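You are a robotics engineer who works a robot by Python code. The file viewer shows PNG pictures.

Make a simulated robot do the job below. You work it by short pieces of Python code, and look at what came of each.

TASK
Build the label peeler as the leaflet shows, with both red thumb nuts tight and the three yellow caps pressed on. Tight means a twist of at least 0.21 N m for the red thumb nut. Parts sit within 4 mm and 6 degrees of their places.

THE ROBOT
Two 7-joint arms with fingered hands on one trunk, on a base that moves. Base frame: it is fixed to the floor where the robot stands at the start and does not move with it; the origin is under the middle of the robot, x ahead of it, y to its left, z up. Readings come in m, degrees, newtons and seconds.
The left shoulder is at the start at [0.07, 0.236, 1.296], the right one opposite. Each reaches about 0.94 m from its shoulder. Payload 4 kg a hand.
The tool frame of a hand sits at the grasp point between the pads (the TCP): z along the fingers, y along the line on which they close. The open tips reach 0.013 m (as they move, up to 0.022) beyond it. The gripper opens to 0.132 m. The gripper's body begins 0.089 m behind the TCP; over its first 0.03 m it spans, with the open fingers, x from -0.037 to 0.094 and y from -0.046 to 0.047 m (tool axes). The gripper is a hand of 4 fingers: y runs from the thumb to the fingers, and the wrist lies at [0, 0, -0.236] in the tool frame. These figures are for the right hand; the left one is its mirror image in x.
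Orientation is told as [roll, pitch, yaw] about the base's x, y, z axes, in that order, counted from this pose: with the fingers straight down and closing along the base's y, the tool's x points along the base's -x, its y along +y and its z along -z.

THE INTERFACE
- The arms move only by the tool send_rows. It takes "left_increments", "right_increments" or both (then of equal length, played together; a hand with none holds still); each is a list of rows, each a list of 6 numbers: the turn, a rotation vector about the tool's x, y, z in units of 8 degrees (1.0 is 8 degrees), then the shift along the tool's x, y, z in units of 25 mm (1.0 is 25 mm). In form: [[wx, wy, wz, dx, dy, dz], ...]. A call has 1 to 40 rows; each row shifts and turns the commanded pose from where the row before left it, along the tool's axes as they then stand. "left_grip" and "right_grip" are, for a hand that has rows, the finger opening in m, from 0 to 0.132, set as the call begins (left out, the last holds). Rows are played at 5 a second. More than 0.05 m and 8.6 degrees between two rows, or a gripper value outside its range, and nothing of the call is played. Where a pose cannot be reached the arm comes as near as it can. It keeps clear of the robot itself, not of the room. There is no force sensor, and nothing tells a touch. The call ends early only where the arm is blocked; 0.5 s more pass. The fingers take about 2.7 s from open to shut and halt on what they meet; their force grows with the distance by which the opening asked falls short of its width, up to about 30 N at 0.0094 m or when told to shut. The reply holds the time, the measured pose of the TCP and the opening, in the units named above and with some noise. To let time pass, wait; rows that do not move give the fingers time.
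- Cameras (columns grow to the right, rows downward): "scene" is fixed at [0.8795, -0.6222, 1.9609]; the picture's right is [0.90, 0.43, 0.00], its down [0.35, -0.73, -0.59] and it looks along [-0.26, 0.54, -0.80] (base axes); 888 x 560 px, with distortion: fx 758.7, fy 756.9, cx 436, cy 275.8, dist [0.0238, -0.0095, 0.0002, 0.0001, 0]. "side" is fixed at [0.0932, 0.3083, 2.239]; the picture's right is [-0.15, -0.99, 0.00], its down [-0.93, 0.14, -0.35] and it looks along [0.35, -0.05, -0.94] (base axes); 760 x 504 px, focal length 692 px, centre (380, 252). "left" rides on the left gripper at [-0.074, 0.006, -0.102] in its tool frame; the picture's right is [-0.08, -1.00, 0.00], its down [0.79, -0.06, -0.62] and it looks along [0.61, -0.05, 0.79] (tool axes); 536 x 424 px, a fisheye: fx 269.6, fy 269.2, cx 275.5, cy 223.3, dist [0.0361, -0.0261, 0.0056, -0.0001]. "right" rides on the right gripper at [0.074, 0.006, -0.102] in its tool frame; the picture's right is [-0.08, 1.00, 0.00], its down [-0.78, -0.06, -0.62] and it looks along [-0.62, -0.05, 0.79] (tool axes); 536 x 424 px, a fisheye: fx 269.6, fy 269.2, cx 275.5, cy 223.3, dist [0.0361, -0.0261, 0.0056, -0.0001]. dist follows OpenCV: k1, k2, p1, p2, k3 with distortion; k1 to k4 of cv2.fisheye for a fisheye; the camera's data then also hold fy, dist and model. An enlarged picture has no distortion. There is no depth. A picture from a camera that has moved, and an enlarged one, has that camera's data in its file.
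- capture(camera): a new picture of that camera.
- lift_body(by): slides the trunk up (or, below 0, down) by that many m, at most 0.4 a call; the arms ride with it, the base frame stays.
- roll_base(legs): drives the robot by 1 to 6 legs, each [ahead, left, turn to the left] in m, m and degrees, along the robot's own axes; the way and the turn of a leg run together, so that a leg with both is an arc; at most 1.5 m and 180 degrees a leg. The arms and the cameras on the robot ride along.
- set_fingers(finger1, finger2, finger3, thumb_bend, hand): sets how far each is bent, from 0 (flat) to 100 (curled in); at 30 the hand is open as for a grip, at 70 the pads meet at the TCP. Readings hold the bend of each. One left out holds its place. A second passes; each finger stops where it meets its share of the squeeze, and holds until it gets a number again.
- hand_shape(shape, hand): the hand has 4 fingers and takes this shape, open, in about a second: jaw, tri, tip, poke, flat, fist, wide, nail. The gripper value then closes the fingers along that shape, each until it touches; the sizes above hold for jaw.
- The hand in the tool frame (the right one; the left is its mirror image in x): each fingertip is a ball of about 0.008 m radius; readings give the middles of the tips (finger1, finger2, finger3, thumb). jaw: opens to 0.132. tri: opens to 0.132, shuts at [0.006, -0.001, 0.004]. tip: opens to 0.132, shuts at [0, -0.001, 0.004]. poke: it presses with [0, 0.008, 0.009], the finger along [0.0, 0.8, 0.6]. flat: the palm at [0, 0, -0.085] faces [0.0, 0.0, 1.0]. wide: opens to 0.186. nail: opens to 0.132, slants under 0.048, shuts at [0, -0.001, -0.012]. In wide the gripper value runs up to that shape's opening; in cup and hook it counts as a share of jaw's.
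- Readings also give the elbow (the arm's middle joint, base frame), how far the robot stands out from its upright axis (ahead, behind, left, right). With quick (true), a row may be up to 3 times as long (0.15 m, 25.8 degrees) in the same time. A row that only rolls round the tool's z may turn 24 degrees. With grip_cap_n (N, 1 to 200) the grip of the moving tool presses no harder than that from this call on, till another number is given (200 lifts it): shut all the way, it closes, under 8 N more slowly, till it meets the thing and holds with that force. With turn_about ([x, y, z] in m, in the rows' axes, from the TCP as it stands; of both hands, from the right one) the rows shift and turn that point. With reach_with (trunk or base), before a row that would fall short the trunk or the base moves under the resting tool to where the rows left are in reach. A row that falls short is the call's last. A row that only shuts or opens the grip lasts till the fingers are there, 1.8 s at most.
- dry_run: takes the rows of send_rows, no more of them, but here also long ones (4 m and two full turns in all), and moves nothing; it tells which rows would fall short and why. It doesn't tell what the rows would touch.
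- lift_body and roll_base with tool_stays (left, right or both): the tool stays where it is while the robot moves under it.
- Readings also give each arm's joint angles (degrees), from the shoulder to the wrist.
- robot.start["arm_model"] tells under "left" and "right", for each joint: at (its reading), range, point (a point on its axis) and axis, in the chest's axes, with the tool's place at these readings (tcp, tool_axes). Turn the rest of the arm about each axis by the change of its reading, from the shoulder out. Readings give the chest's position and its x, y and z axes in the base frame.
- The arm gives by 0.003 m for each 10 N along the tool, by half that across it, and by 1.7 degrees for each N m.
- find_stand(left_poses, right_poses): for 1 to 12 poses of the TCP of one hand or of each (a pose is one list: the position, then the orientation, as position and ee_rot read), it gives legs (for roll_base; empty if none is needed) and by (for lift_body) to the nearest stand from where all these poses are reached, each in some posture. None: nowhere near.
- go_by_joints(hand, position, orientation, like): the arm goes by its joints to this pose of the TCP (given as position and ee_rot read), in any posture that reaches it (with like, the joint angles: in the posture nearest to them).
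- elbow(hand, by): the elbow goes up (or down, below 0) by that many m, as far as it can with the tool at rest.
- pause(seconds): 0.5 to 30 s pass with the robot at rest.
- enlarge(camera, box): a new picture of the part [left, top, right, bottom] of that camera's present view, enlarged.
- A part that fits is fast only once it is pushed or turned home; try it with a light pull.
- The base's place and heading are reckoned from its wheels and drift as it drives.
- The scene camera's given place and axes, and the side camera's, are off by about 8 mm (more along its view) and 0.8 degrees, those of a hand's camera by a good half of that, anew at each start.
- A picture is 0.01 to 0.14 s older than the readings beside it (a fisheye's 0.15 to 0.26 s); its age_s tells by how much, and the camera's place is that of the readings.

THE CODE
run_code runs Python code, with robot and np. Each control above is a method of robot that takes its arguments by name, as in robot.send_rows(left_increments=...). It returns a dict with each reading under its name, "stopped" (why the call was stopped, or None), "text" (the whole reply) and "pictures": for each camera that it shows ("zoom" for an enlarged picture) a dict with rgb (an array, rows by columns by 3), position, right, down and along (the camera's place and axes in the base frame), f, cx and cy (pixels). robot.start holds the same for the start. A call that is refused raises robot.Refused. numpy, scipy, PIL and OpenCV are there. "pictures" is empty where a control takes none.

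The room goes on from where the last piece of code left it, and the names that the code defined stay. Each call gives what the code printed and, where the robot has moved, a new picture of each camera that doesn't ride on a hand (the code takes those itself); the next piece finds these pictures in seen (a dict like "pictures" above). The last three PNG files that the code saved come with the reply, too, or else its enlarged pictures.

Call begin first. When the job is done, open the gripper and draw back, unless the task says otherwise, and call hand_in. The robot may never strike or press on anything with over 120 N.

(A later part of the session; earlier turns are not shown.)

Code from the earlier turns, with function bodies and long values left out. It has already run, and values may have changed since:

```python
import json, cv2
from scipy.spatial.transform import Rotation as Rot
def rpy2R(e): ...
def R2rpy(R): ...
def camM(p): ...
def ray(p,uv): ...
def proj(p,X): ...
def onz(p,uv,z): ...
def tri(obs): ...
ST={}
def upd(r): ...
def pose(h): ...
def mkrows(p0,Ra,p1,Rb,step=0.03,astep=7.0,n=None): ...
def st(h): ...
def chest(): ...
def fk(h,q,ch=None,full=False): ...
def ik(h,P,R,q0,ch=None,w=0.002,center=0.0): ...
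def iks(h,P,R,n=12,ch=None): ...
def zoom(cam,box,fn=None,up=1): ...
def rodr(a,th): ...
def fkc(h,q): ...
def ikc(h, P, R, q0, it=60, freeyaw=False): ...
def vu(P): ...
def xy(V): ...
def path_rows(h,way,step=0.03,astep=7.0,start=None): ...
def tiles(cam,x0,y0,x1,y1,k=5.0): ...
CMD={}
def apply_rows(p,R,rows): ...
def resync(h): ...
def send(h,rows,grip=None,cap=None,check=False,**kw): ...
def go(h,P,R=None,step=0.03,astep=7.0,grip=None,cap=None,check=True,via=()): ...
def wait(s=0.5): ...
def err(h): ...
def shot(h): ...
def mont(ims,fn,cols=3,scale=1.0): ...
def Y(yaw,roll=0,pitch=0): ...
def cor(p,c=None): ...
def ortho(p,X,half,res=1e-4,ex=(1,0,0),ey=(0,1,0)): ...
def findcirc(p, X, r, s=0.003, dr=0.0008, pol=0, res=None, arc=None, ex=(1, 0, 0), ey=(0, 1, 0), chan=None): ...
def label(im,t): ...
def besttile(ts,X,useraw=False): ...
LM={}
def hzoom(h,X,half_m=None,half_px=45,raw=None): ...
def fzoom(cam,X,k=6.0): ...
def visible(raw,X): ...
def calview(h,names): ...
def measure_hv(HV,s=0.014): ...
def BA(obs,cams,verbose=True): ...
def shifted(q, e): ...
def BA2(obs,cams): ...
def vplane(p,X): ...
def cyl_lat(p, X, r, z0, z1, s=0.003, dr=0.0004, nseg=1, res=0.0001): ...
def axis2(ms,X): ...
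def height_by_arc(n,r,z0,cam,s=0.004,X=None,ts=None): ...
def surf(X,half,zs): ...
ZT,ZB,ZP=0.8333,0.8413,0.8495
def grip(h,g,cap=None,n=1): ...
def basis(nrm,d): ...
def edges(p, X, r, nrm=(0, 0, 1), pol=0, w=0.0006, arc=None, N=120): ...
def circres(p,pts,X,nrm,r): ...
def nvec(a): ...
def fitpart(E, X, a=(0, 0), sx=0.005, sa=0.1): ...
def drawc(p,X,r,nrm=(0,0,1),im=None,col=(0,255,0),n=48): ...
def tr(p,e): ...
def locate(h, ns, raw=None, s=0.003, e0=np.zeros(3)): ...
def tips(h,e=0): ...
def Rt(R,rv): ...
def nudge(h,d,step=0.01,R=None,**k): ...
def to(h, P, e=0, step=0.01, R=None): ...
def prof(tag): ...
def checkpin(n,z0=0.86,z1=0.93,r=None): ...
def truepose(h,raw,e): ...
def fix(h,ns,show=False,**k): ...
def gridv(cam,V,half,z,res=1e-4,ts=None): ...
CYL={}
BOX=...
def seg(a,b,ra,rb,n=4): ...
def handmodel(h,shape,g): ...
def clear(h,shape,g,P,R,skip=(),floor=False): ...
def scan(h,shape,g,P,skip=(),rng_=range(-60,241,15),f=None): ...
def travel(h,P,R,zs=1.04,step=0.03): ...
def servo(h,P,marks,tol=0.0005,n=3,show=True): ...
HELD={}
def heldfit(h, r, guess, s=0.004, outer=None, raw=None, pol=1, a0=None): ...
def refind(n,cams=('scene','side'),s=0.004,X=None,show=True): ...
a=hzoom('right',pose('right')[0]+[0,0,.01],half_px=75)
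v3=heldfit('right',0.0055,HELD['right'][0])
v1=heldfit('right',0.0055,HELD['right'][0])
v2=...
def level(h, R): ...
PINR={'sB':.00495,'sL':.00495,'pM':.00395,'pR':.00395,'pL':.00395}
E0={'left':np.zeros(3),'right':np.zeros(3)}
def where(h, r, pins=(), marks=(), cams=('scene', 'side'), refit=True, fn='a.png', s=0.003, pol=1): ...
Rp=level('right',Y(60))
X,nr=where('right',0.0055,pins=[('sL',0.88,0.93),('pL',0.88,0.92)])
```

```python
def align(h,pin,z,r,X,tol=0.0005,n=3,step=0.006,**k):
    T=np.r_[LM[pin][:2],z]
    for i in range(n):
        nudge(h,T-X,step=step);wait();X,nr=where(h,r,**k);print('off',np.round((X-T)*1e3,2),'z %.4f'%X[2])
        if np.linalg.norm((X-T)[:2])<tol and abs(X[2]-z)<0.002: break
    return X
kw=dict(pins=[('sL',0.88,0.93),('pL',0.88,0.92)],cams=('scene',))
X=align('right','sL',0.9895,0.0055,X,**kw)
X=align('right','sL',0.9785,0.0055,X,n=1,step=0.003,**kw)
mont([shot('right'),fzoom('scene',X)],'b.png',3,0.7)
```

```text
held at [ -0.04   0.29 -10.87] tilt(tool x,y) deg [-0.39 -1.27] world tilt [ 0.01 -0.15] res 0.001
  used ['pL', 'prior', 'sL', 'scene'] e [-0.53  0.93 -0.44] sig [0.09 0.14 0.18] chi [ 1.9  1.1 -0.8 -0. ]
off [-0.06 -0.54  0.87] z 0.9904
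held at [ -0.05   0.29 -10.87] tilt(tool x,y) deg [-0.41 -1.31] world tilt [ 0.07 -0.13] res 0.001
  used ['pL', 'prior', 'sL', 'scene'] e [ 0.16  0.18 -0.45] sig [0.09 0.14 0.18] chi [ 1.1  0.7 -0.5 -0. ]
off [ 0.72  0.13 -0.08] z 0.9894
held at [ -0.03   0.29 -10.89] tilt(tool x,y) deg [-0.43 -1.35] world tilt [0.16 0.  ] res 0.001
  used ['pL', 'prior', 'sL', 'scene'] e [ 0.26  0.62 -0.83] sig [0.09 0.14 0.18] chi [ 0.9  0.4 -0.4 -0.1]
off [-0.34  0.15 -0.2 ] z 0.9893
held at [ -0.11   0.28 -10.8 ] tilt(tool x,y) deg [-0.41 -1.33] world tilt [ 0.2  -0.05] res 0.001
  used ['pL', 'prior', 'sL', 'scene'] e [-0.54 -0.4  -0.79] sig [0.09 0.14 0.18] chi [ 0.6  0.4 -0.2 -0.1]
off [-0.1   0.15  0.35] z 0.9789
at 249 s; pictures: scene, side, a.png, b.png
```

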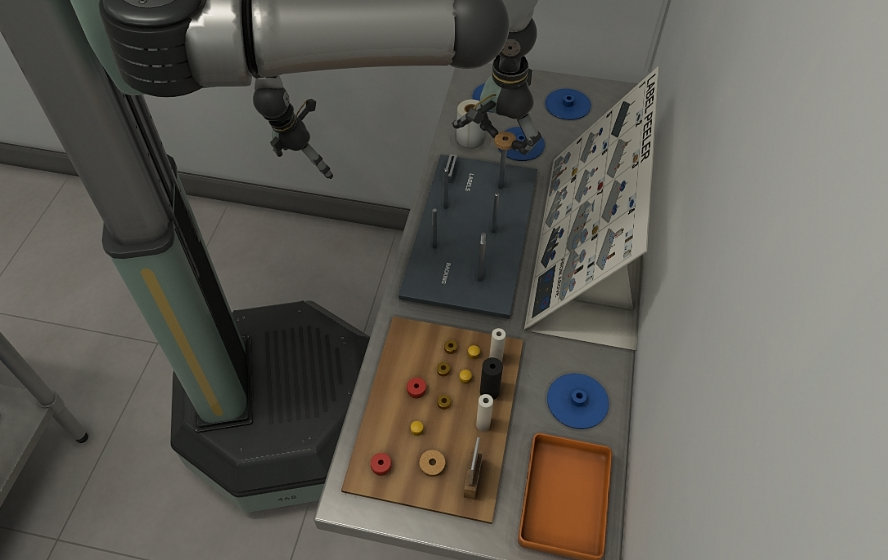

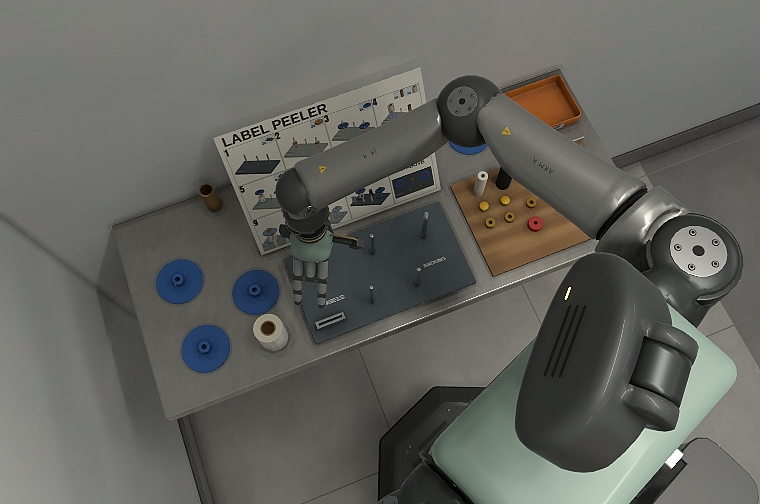

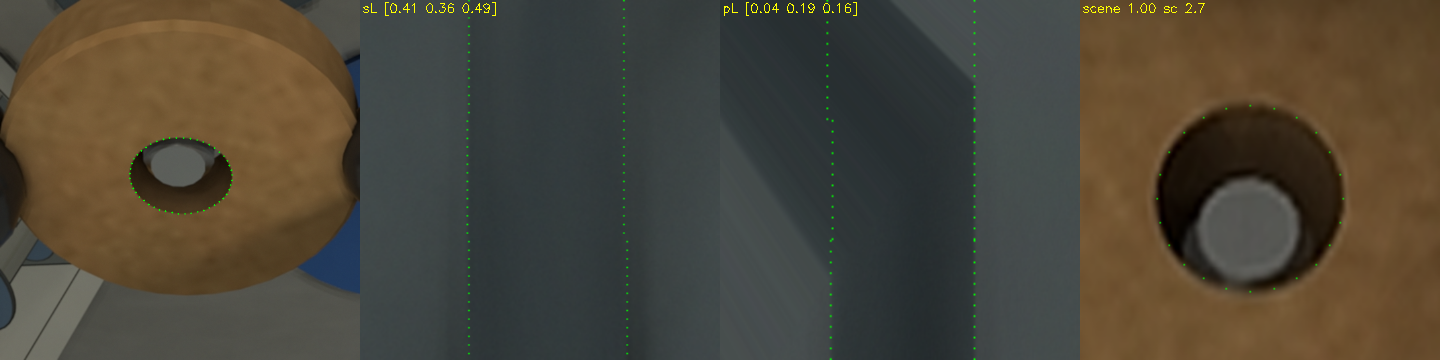

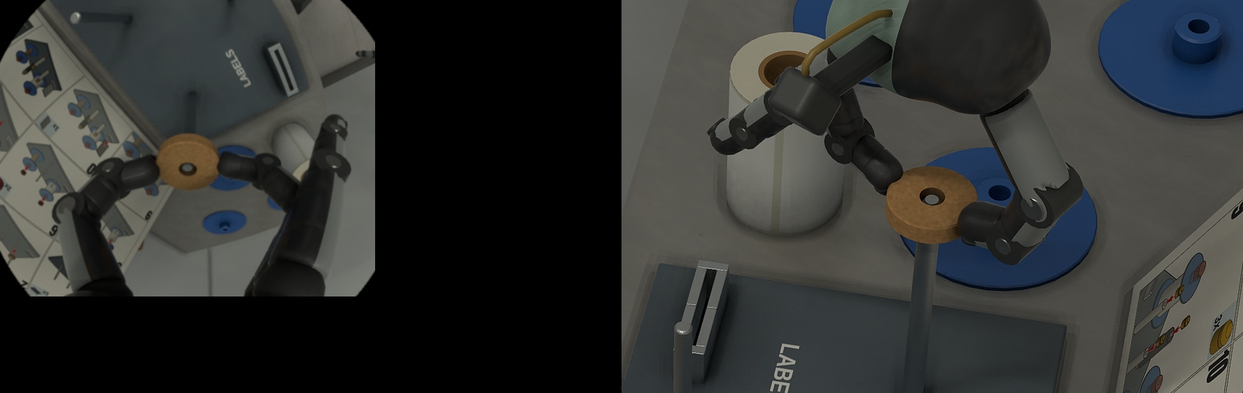

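```python
def peek(h,half=70): return hzoom(h,CMD[h][0]+CMD[h][1]@HELD[h][0],half_px=half)
nudge('right',[0,0,-0.024],step=0.003);wait();a=peek('right');print(err('right'))
nudge('right',[0,0,-0.041],step=0.005);wait();b=peek('right');print(err('right'))
c=fzoom('scene',CMD['right'][0])
mont([a,b,c],'a.png',3,0.7)
```

```text
(array([-0.7861, -0.3086,  1.8374]), array([ 0.0822, -0.1294, -0.3033]))
(array([-0.7861,  1.0914, -0.8626]), array([ 0.1116, -0.0338, -0.3027]))
at 254 s; pictures: scene, side, a.png
```

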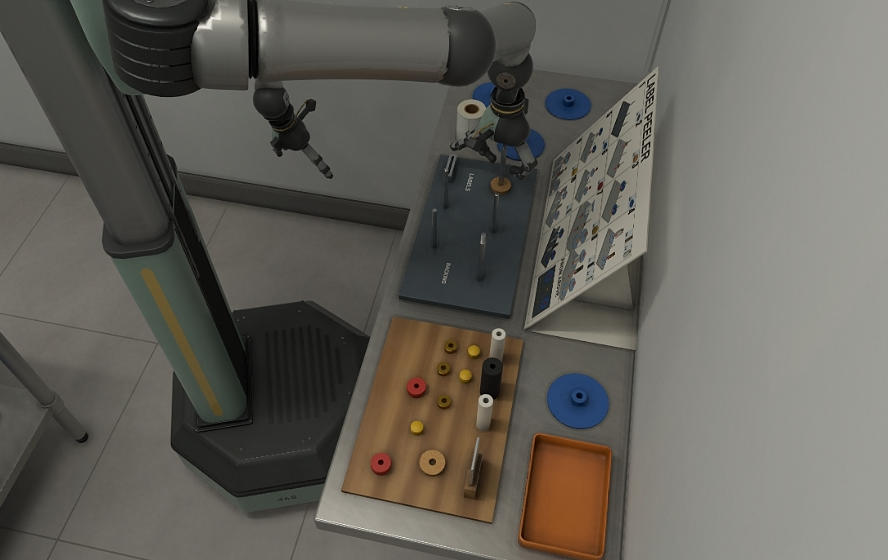

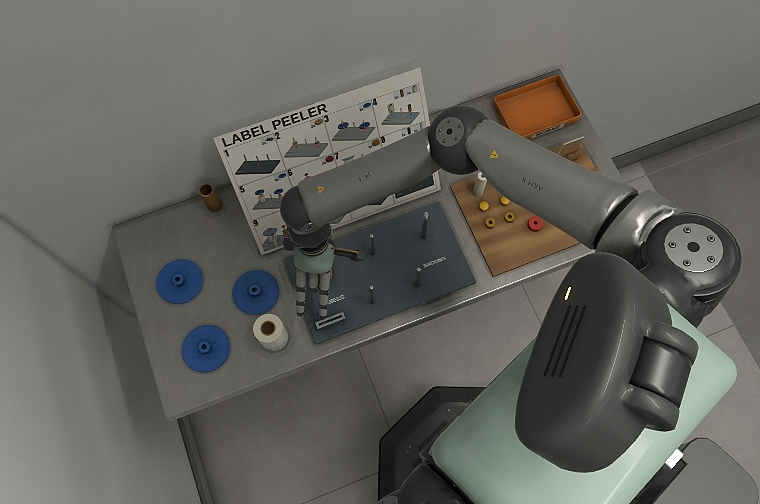

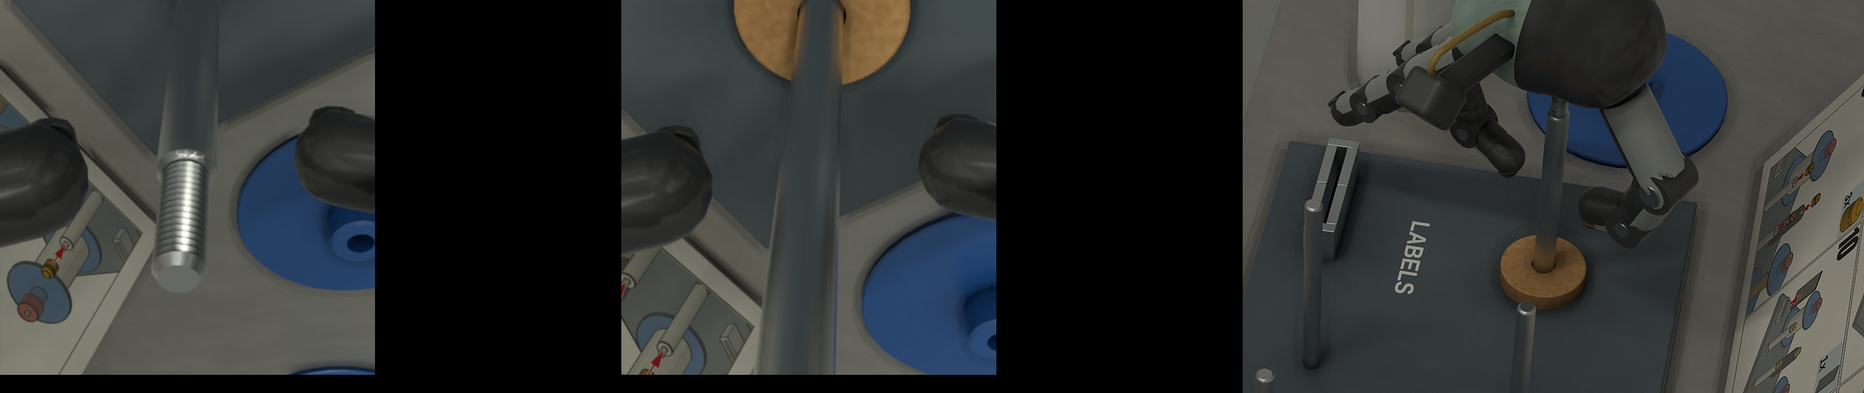

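```python
grip('right',0.046);nudge('right',[0,0,0.11],step=0.025)
CYL['corkA']=(LM['sL'][:2].copy(),.02,ZP,ZP+.009)
def seat(pin,r,zg,cam='scene',arc=(-20,200),s=0.004):
    X=np.r_[LM[pin][:2],zg];t=cor(fzoom(cam,X));ex,d=vplane(t,X);o=findcirc(t,X,r,s=s,dr=0.0003,ex=ex,ey=-d,arc=arc)
    dd=ray(t,o['uv']);tt=(X-t['position'])[:2]@dd[:2]/(dd[:2]@dd[:2]);return (t['position']+tt*dd)[2],(o['X']-X)@ex,o['r'],o['vis']
print(seat('sL',0.0195,0.8585,arc=(160,380),s=0.002)[:3])
for g in(0.046,):
    for y in range(124,146,2): print(y,clear('right','nail',g,np.r_[LM['corkB'][:2],0.839],Y(y),['corkB']))
    for y in range(-8,9,2): print(y,clear('right','nail',g,np.r_[LM['corkB'][:2],0.839],Y(y),['corkB']))
mont([gridv('scene',(0.64,-0.37),0.06,0.872,1.5e-4),gridv('side',(0.64,-0.37),0.06,0.872,1.5e-4)],'a.png',2)
```

```text
(np.float64(0.8576375585508993), np.float64(-0.00013461601170688137), np.float64(0.019949123155422858))
124 [(np.float64(-2.6), 'redB'), (np.float64(7.5), 'stand')]
126 [(np.float64(-1.2), 'redB'), (np.float64(9.5), 'stand')]
128 [(np.float64(0.5), 'redB'), (np.float64(11.6), 'stand')]
130 [(np.float64(2.5), 'redB'), (np.float64(13.6), 'stand')]
132 [(np.float64(4.6), 'redB'), (np.float64(11.2), 'peel')]
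134 [(np.float64(7.0), 'redB'), (np.float64(8.8), 'peel')]
136 [(np.float64(6.5), 'peel'), (np.float64(9.0), 'redB')]
138 [(np.float64(4.2), 'peel'), (np.float64(10.8), 'redB')]
140 [(np.float64(2.0), 'peel'), (np.float64(12.8), 'redB')]
142 [(np.float64(-0.1), 'peel'), (np.float64(15.0), 'redB')]
144 [(np.float64(-2.0), 'peel'), (np.float64(16.5), 'white2')]
-8 [(np.float64(-10.8), 'brass3'), (np.float64(10.7), 'white2')]
-6 [(np.float64(-9.6), 'brass3'), (np.float64(13.6), 'white2')]
-4 [(np.float64(-5.9), 'brass3'), (np.float64(12.4), 'redA')]
-2 [(np.float64(-2.3), 'brass3'), (np.float64(9.5), 'redA')]
0 [(np.float64(1.3), 'brass3'), (np.float64(6.8), 'redA')]
2 [(np.float64(0.4), 'brass3'), (np.float64(4.5), 'redA')]
4 [(np.float64(-3.3), 'brass3'), (np.float64(2.6), 'redA')]
6 [(np.float64(-6.9), 'brass3'), (np.float64(1.1), 'redA')]
8 [(np.float64(-10.6), 'brass3'), (np.float64(0.3), 'redA')]
at 257 s; pictures: scene, side, a.png
```

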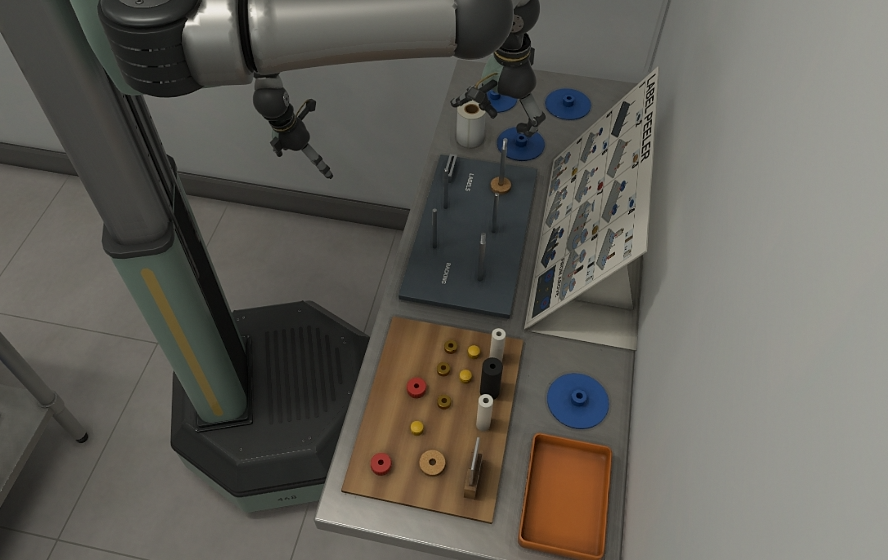

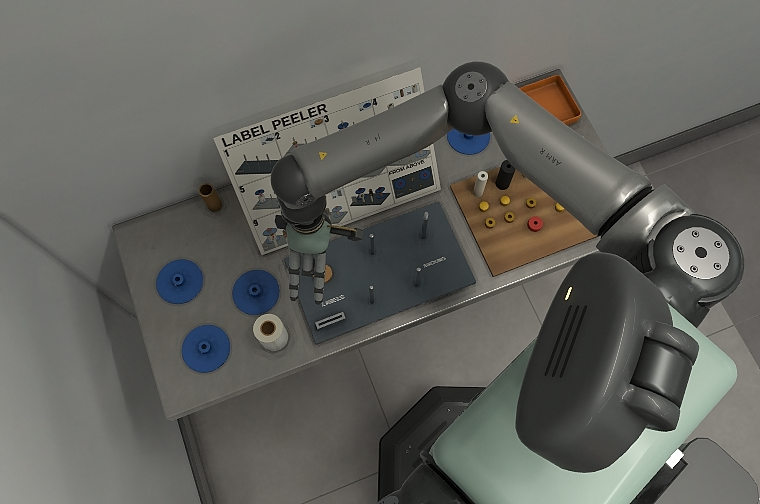

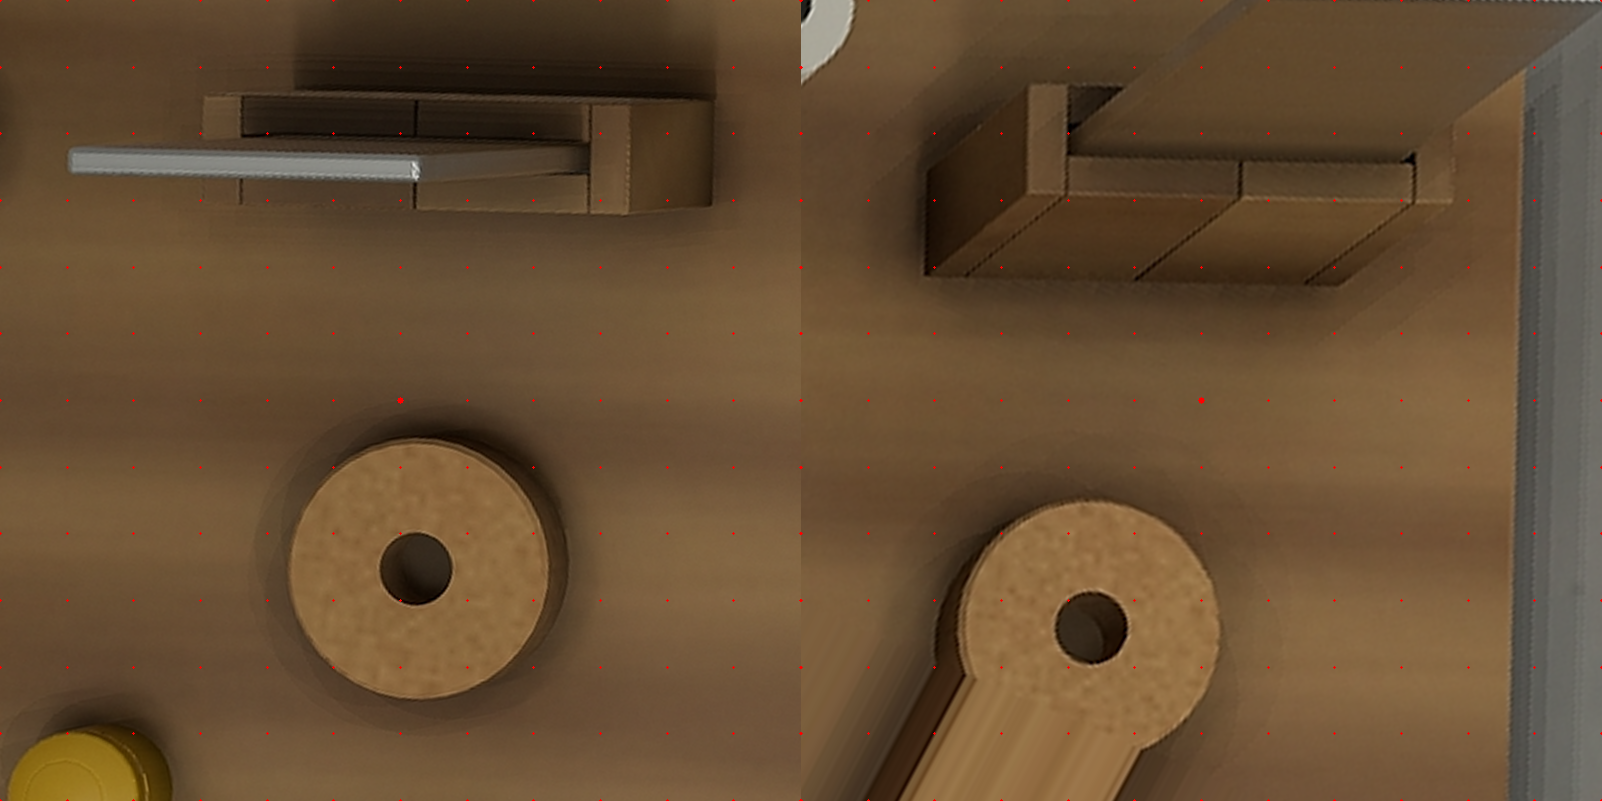

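```python
def approach(h,name,R,z,marks=None,zs=1.02,hover=0.025,off=(0,0,0),tol=0.0005):
    marks=marks or [name];P=np.r_[LM[name][:2],z]+R@np.array(off)
    travel(h,P+[0,0,hover]-E0[h],R,zs=zs)
    wait();Pt,_,_,e=fix(h,marks,s=0.005,e0=E0[h]);nudge(h,P+[0,0,0.003]-Pt)
    return servo(h,P+[0,0,0.003],marks,tol=tol),P
def touchdown(h,P,marks,over=0.0015):
    wait();Pt,*_=fix(h,marks,e0=E0[h]);d=P-Pt;d[:2]*=0.5;nudge(h,d-[0,0,over],step=0.002);wait();Pt,*_=fix(h,marks,True,e0=E0[h]);print('  at',np.round((Pt-P)*1e3,2));return Pt
def servo(h,P,marks,tol=0.0005,n=3,show=True):
    for i in range(n):
        wait();Pt,R,raw,e=fix(h,marks,e0=E0[h]);d=np.array(P)-Pt
        if show: print('  off mm',np.round(-d*1e3,2),'true-cmd',np.round((Pt-CMD[h][0])*1e3,1))
        if np.abs(d[:2]).max()<tol and abs(d[2])<2*tol or i==n-1: break
        nudge(h,d)
    return Pt,R,raw,e
_,P=approach('right','corkB',Y(134),0.8388,hover=0.035)
mont([shot('right'),fzoom('scene',LM['corkB']+[0,0,.04],4),fzoom('side',LM['corkB']+[0,0,.04],4)],'a.png',3,0.7);st('right')
```

```text
off mm [ 1.09 -0.62  0.93] true-cmd [-1.1  0.5 -0.3]
  off mm [-0.2  -0.19 -0.47] true-cmd [-1.3  0.3 -0.8]
right t 266.3 pos [0.6796, -0.2161, 0.8426] rot [0.1, -0.1, 146.8] gap 0.0485 j [69.7, 77.5, -124.1, 90.6, -36.0, -4.9, -101.0] stopped None
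at 266 s; pictures: scene, side, a.png
```

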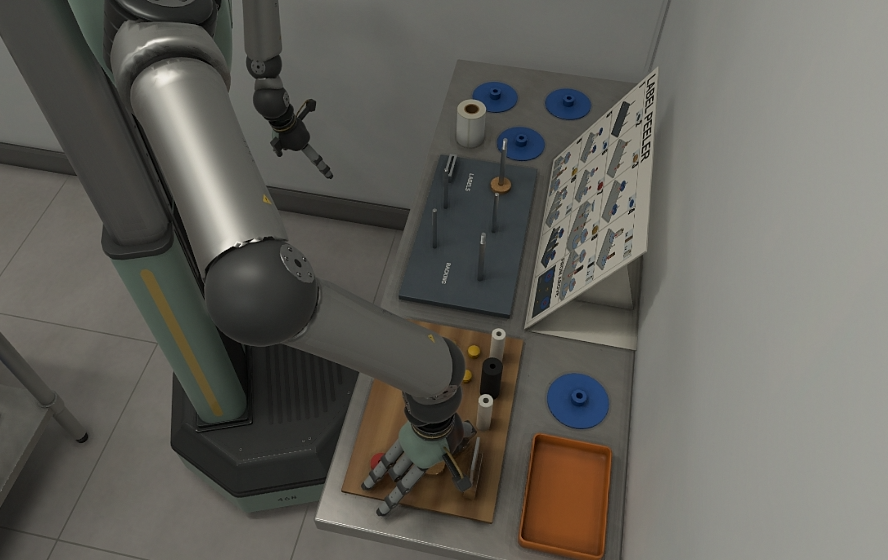

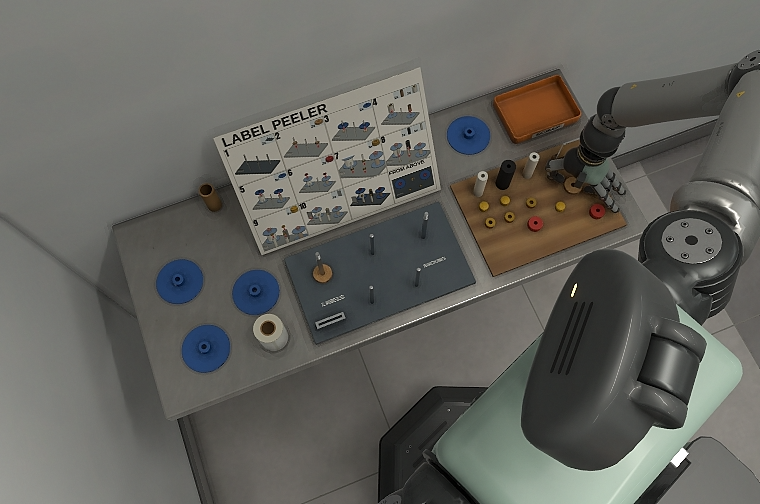

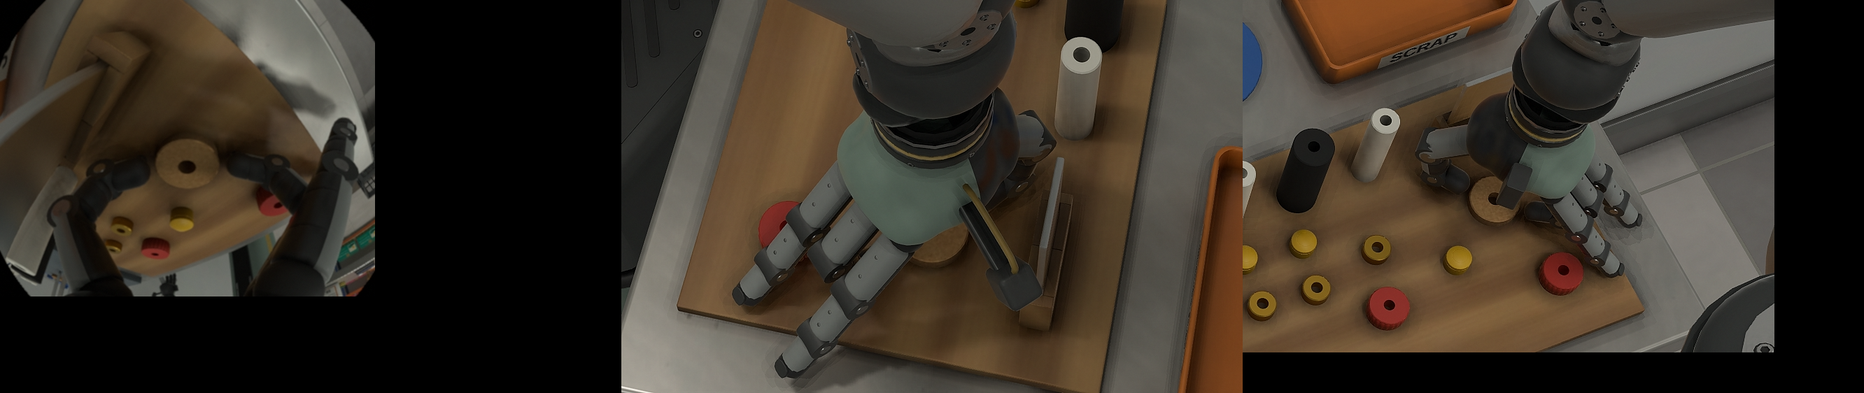

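```python
nudge('right',[0,0,0],R=Y(138));servo('right',P+[0,0,0.003],['corkB'])
touchdown('right',P,['corkB'])
grip('right',0.033,n=3);wait();print(ST['right_finger_gap'],ST['right_fingertips'])
v1=heldfit('right',0.0055,(0,0,-0.0115))
nudge('right',[0,0,0.008],step=0.003);wait();print(ST['right_finger_gap']);v2=heldfit('right',0.0055,HELD['right'][0])
wait(2);v3=heldfit('right',0.0055,HELD['right'][0]);print(ST['right_finger_gap'])
mont([v1,v2,peek('right')],'a.png')
```

```text
off mm [-0.12 -0.18 -0.31] true-cmd [-1.3  0.3 -0.6]
e [ 0.84 -0.48 -1.31] res 0.009 ['corkB'] true-cmd [-1.57  0.3   0.23] [-0.1   0.17 -0.34]
  at [-0.32 -0.08 -0.5 ]
0.0341 [[0.0224, 0.0872, -0.0017], [0.0002, 0.0245, -0.0117], [-0.0233, 0.098, -0.0085], [0.0, -0.0255, -0.0127]]
held at [  0.08   0.41 -12.14] tilt(tool x,y) deg [ 0.25 -0.49] world tilt [0.97 0.97] res 0.001
0.0343
held at [  0.1    0.28 -11.18] tilt(tool x,y) deg [-0.09 -1.22] world tilt [0.83 1.36] res 0.001
held at [  0.14   0.28 -11.22] tilt(tool x,y) deg [-0.14 -1.21] world tilt [0.8 1.4] res 0.001
0.0343
at 275 s; pictures: scene, side, a.png
```

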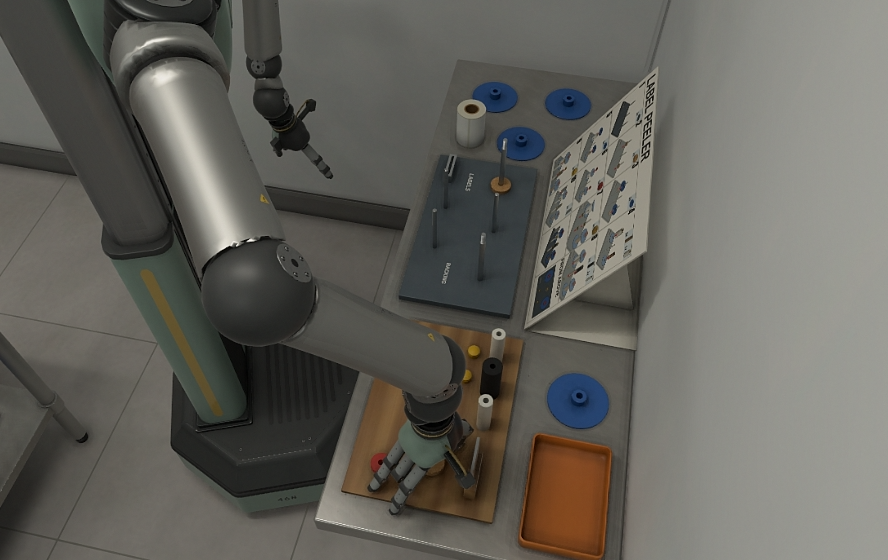

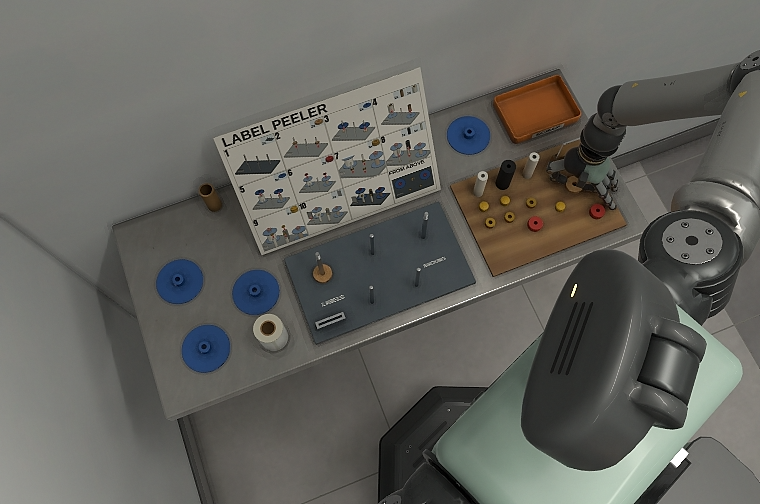

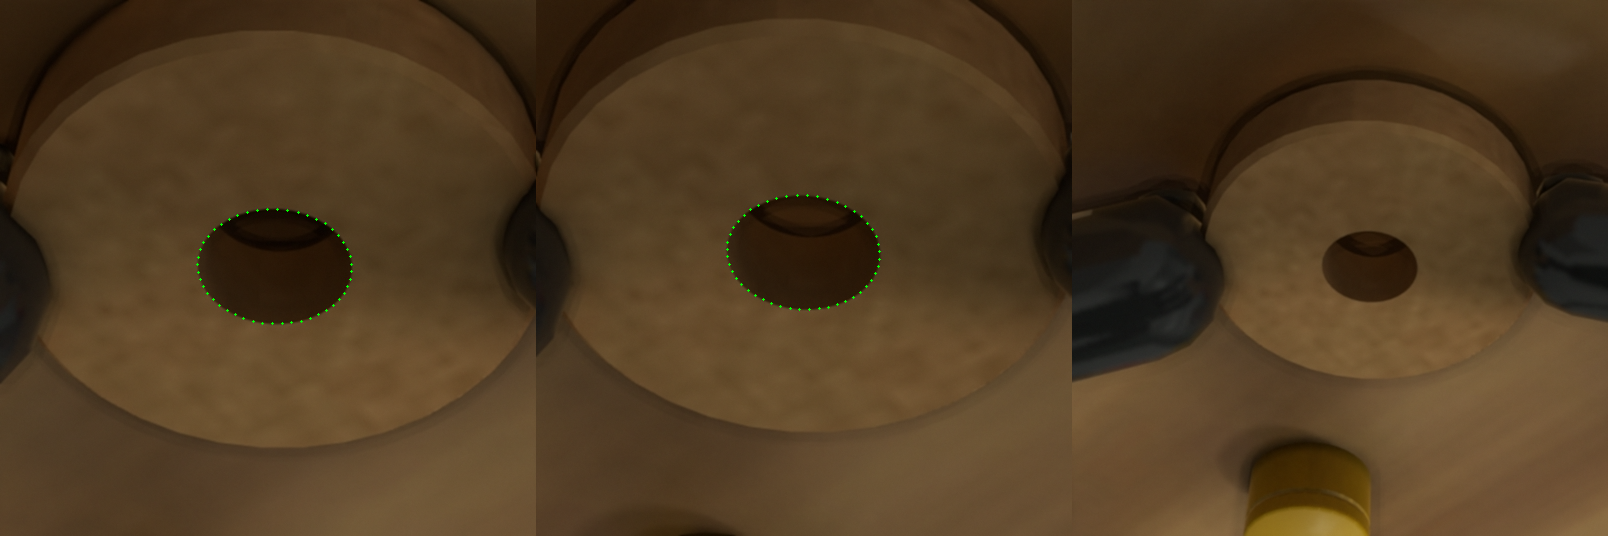

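```python
nudge('right',[0,0,0.05],step=0.012)
Rp=level('right',Y(135))
travel('right',np.r_[LM['sB'][:2],1.005]-Rp@HELD['right'][0],Rp,zs=1.02,step=0.02);wait()
kw=dict(pins=[('sB',0.88,0.93),('pR',0.88,0.92)],cams=('scene','side'))
X,nr=where('right',0.0055,**kw);print((X-LM['sB'])*1e3)
X=align('right','sB',0.9895,0.0055,X,**kw)
mont([shot('right'),fzoom('scene',X),fzoom('side',X)],'b.png',3,0.7);st('right')
```

```text
held at [  0.31   0.36 -11.24] tilt(tool x,y) deg [-0.35 -1.32] world tilt [-0.12  0.39] res 0.002
  used ['prior', 'sB', 'scene'] e [-0.95 -0.09 -0.63] sig [0.16 0.28 0.38] chi [-0.2  0.2 -0.1]
[-2.1974  0.3552 26.4467]
held at [  0.34   0.36 -11.27] tilt(tool x,y) deg [-0.27 -1.37] world tilt [-0.15  0.49] res 0.002
  used ['prior', 'sB', 'scene'] e [-1.55 -0.16 -1.15] sig [0.16 0.27 0.38] chi [-0.3  0.3 -0.1]
off [-0.21 -0.52  0.49] z 0.9900
held at [  0.36   0.36 -11.29] tilt(tool x,y) deg [-0.28 -1.34] world tilt [-0.08  0.37] res 0.001
  used ['prior', 'sB', 'scene'] e [-1.35  1.36 -1.01] sig [0.16 0.27 0.39] chi [-0.6  0.4 -0.1]
off [-0.32 -0.02 -0.17] z 0.9893
right t 285.9 pos [0.6174, 0.1338, 0.9801] rot [-1.1, 0.0, 148.0] gap 0.0342 j [84.7, 43.1, -109.8, 107.7, -67.7, -11.5, -51.3] stopped None
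at 286 s; pictures: scene, side, a.png, b.png
```

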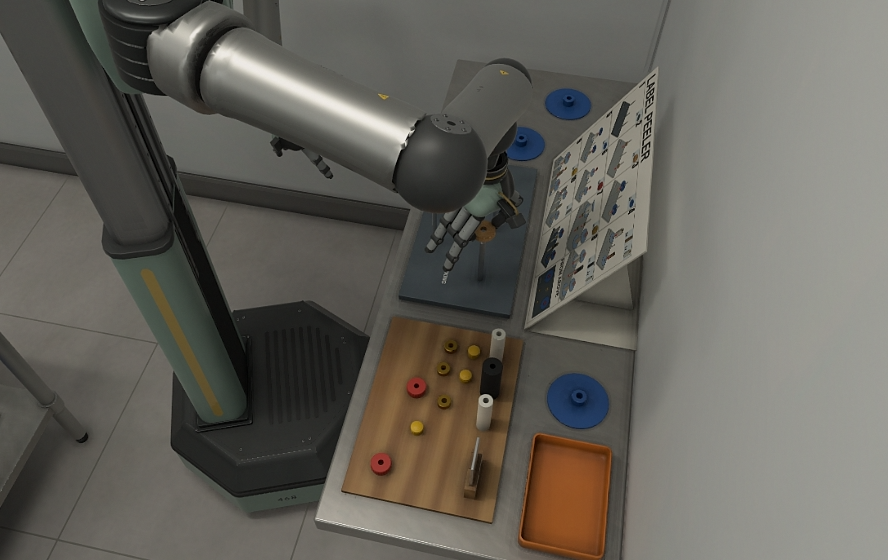

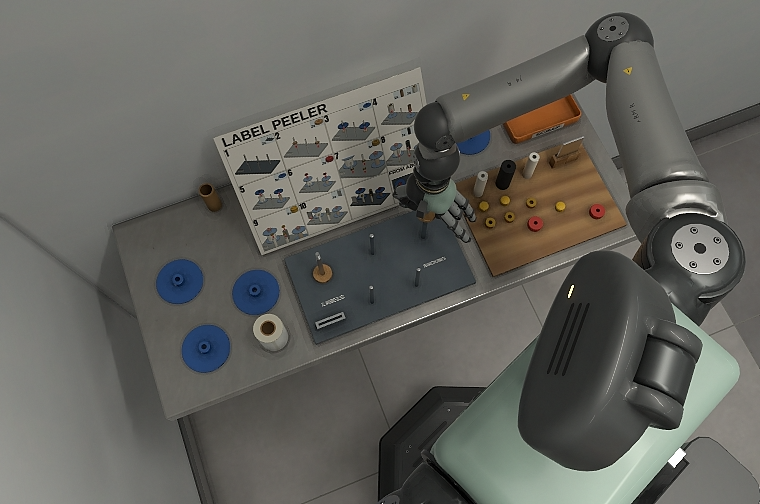

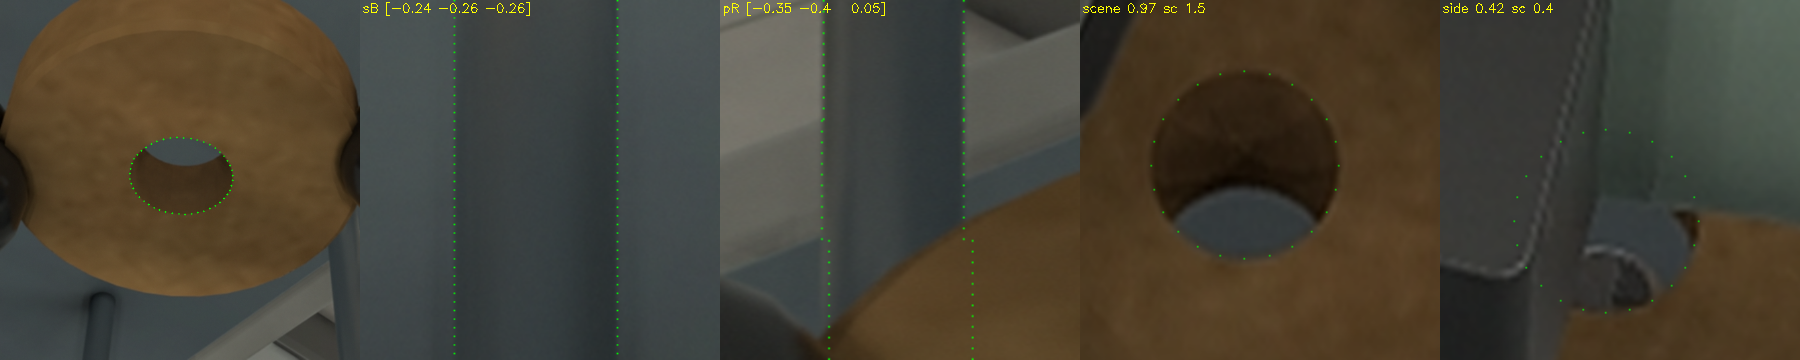

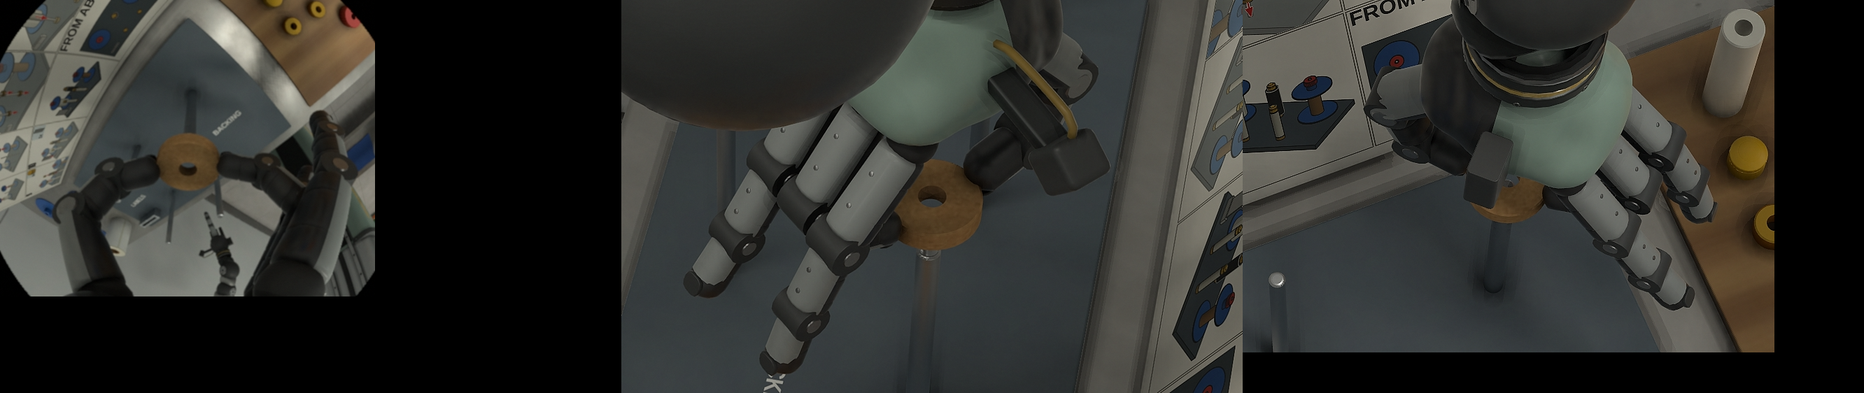

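```python
kw['cams']=('scene',)
X=align('right','sB',0.9785,0.0055,X,n=1,step=0.003,**kw)
ims=[peek('right')]
nudge('right',np.r_[(LM['sB']-X)[:2]*0.7,-0.012],step=0.002);wait();ims.append(peek('right'))
nudge('right',[0,0,-0.012],step=0.002);wait();ims.append(peek('right'))
nudge('right',[0,0,-0.041],step=0.004);wait();ims.append(peek('right'))
grip('right',0.046);wait();ims.append(peek('right',110))
nudge('right',[0,0,0.11],step=0.025)
CYL['corkB']=(LM['sB'][:2].copy(),.02,ZP,ZP+.009)
o=seat('sB',0.0195,0.8585,arc=(160,380),s=0.002);print(o[:3]);ims.append(o[3])
mont(ims,'b.png',3,0.7)
```

```text
held at [  0.17   0.34 -11.08] tilt(tool x,y) deg [-0.18 -1.32] world tilt [-0.01  0.27] res 0.001
  used ['pR', 'prior', 'sB', 'scene'] e [ 0.28 -0.53 -0.99] sig [0.14 0.18 0.28] chi [-0.6  0.4  0.2 -0.1]
off [ 0.39 -0.44  0.25] z 0.9788
(np.float64(0.8571186526601144), np.float64(-0.00043967416373630027), np.float64(0.019947689011507976))
at 299 s; pictures: scene, side, a.png, b.png
```

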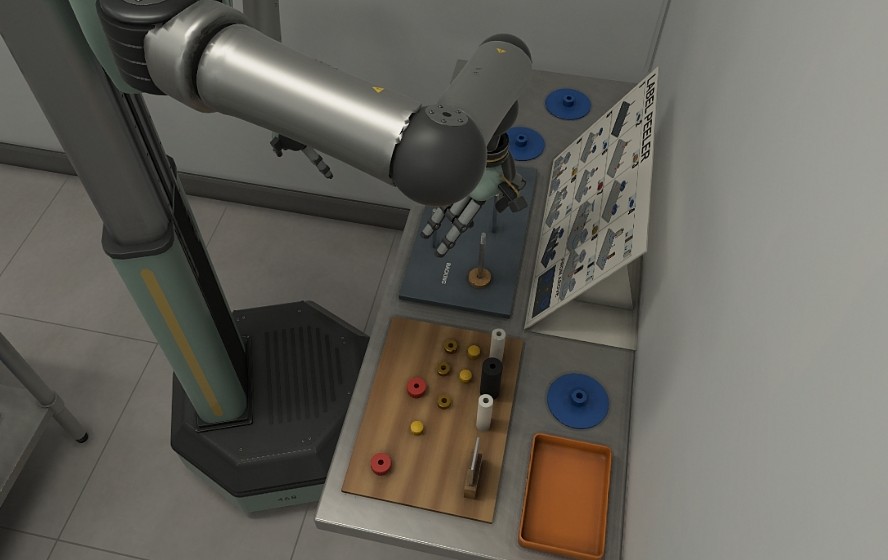

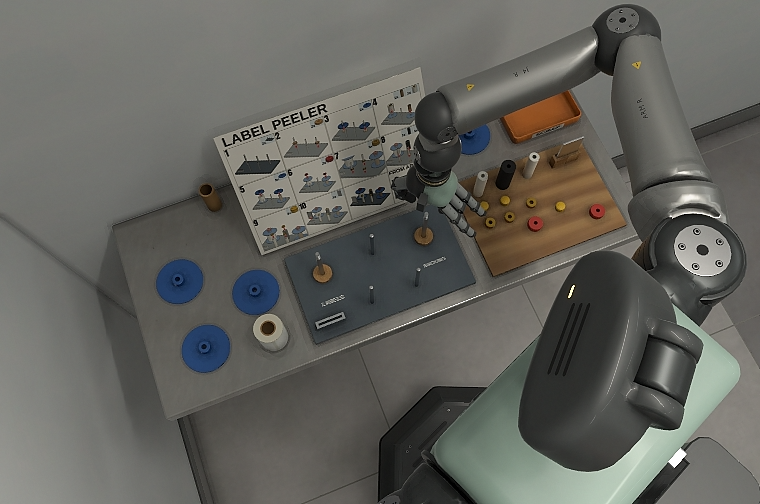

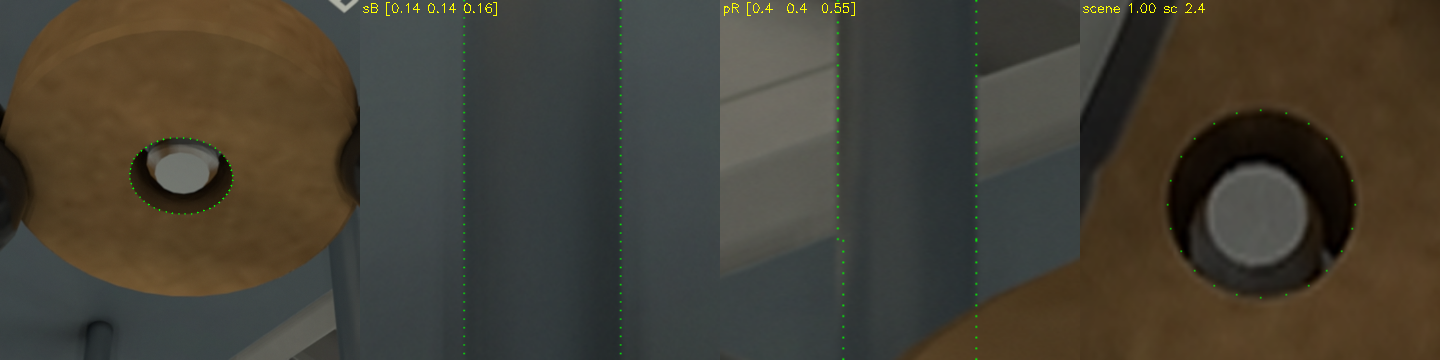

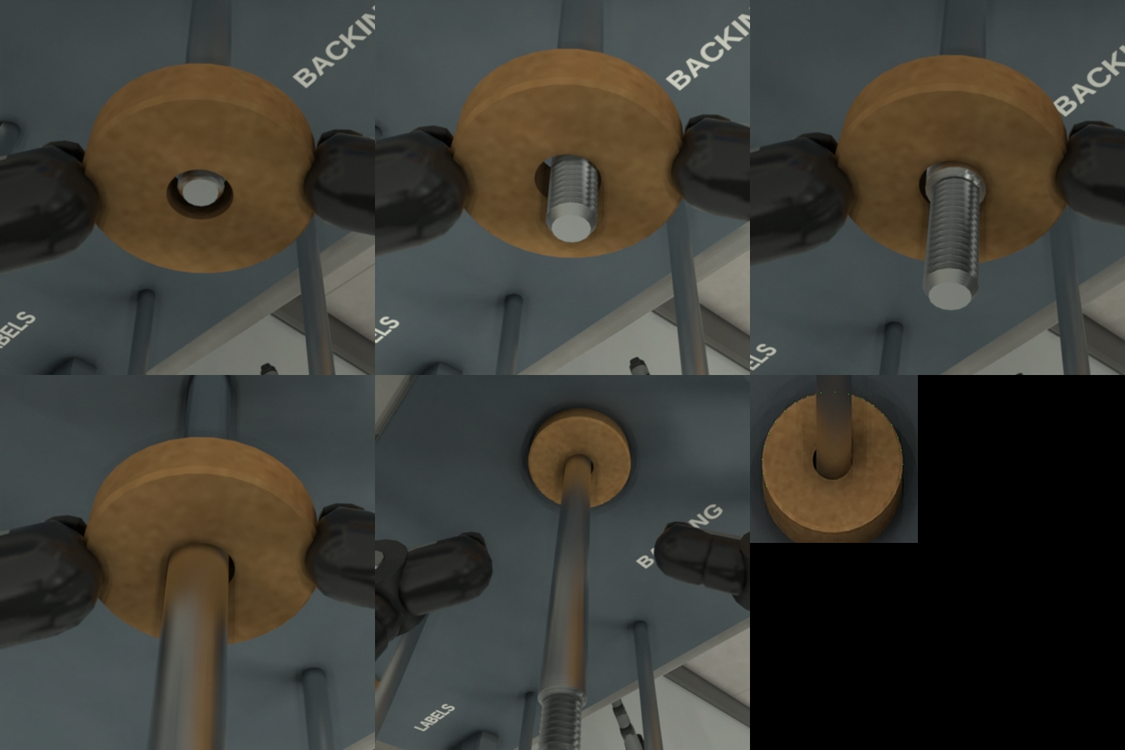

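```python
BOX['wall']=((0.905,-2,0),(1.2,2,3))
scan('right','jaw',.036,np.r_[LM['blue4'][:2],0.852],['blue4','blue4d'])
scan('right','jaw',.036,np.r_[LM['sB'][:2],0.90],['sB'])
def tryp(h,P,R,zs=1.04):
    p,Ra=CMD[h];rows=path_rows(h,[(np.r_[p[:2],max(zs,p[2])],Ra),(np.r_[P[:2],zs],R),(P,R)],start=CMD[h],step=0.04)
    return robot.dry_run(**{h+'_increments':rows[:40]})['text'].split('\n')[0][:200]
for y in(0,30,60,90): print(y,tryp('right',np.r_[LM['blue4'][:2],0.852],Y(y)))
```

```text
-60: 17.0 wall | -45: 20.0 wall | -30: 19.7 wall | -15: 14.9 wall | 0: 13.3 wall | 15: 14.9 wall | 30: 19.7 wall | 45: 26.3 wall | 60: 26.3 wall | 75: 22.7 wall | 90: 21.0 wall | 105: 22.7 wall | 120: 18.5 tray | 135: 10.4 wall | 150: -3.2 wall | 165: -12.5 wall | 180: -16.7 wall | 195: -15.6 wall | 210: -9.2 wall | 225: 1.9 wall | 240: 17.0 wall
-60: 28.4 corkB | -45: 28.4 corkB | -30: 28.4 corkB | -15: 28.4 corkB | 0: 28.4 corkB | 15: 28.4 corkB | 30: 28.4 corkB | 45: 28.4 corkB | 60: 28.4 corkB | 75: 28.4 corkB | 90: 28.4 corkB | 105: 28.4 corkB | 120: 28.4 corkB | 135: 28.4 corkB | 150: 28.4 corkB | 165: 28.4 corkB | 180: 28.4 corkB | 195: 28.4 corkB | 210: 28.4 corkB | 225: 28.4 corkB | 240: 28.4 corkB
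0 every row is in reach
30 every row is in reach
60 every row is in reach
90 every row is in reach
at 299 s; pictures: scene, side
```

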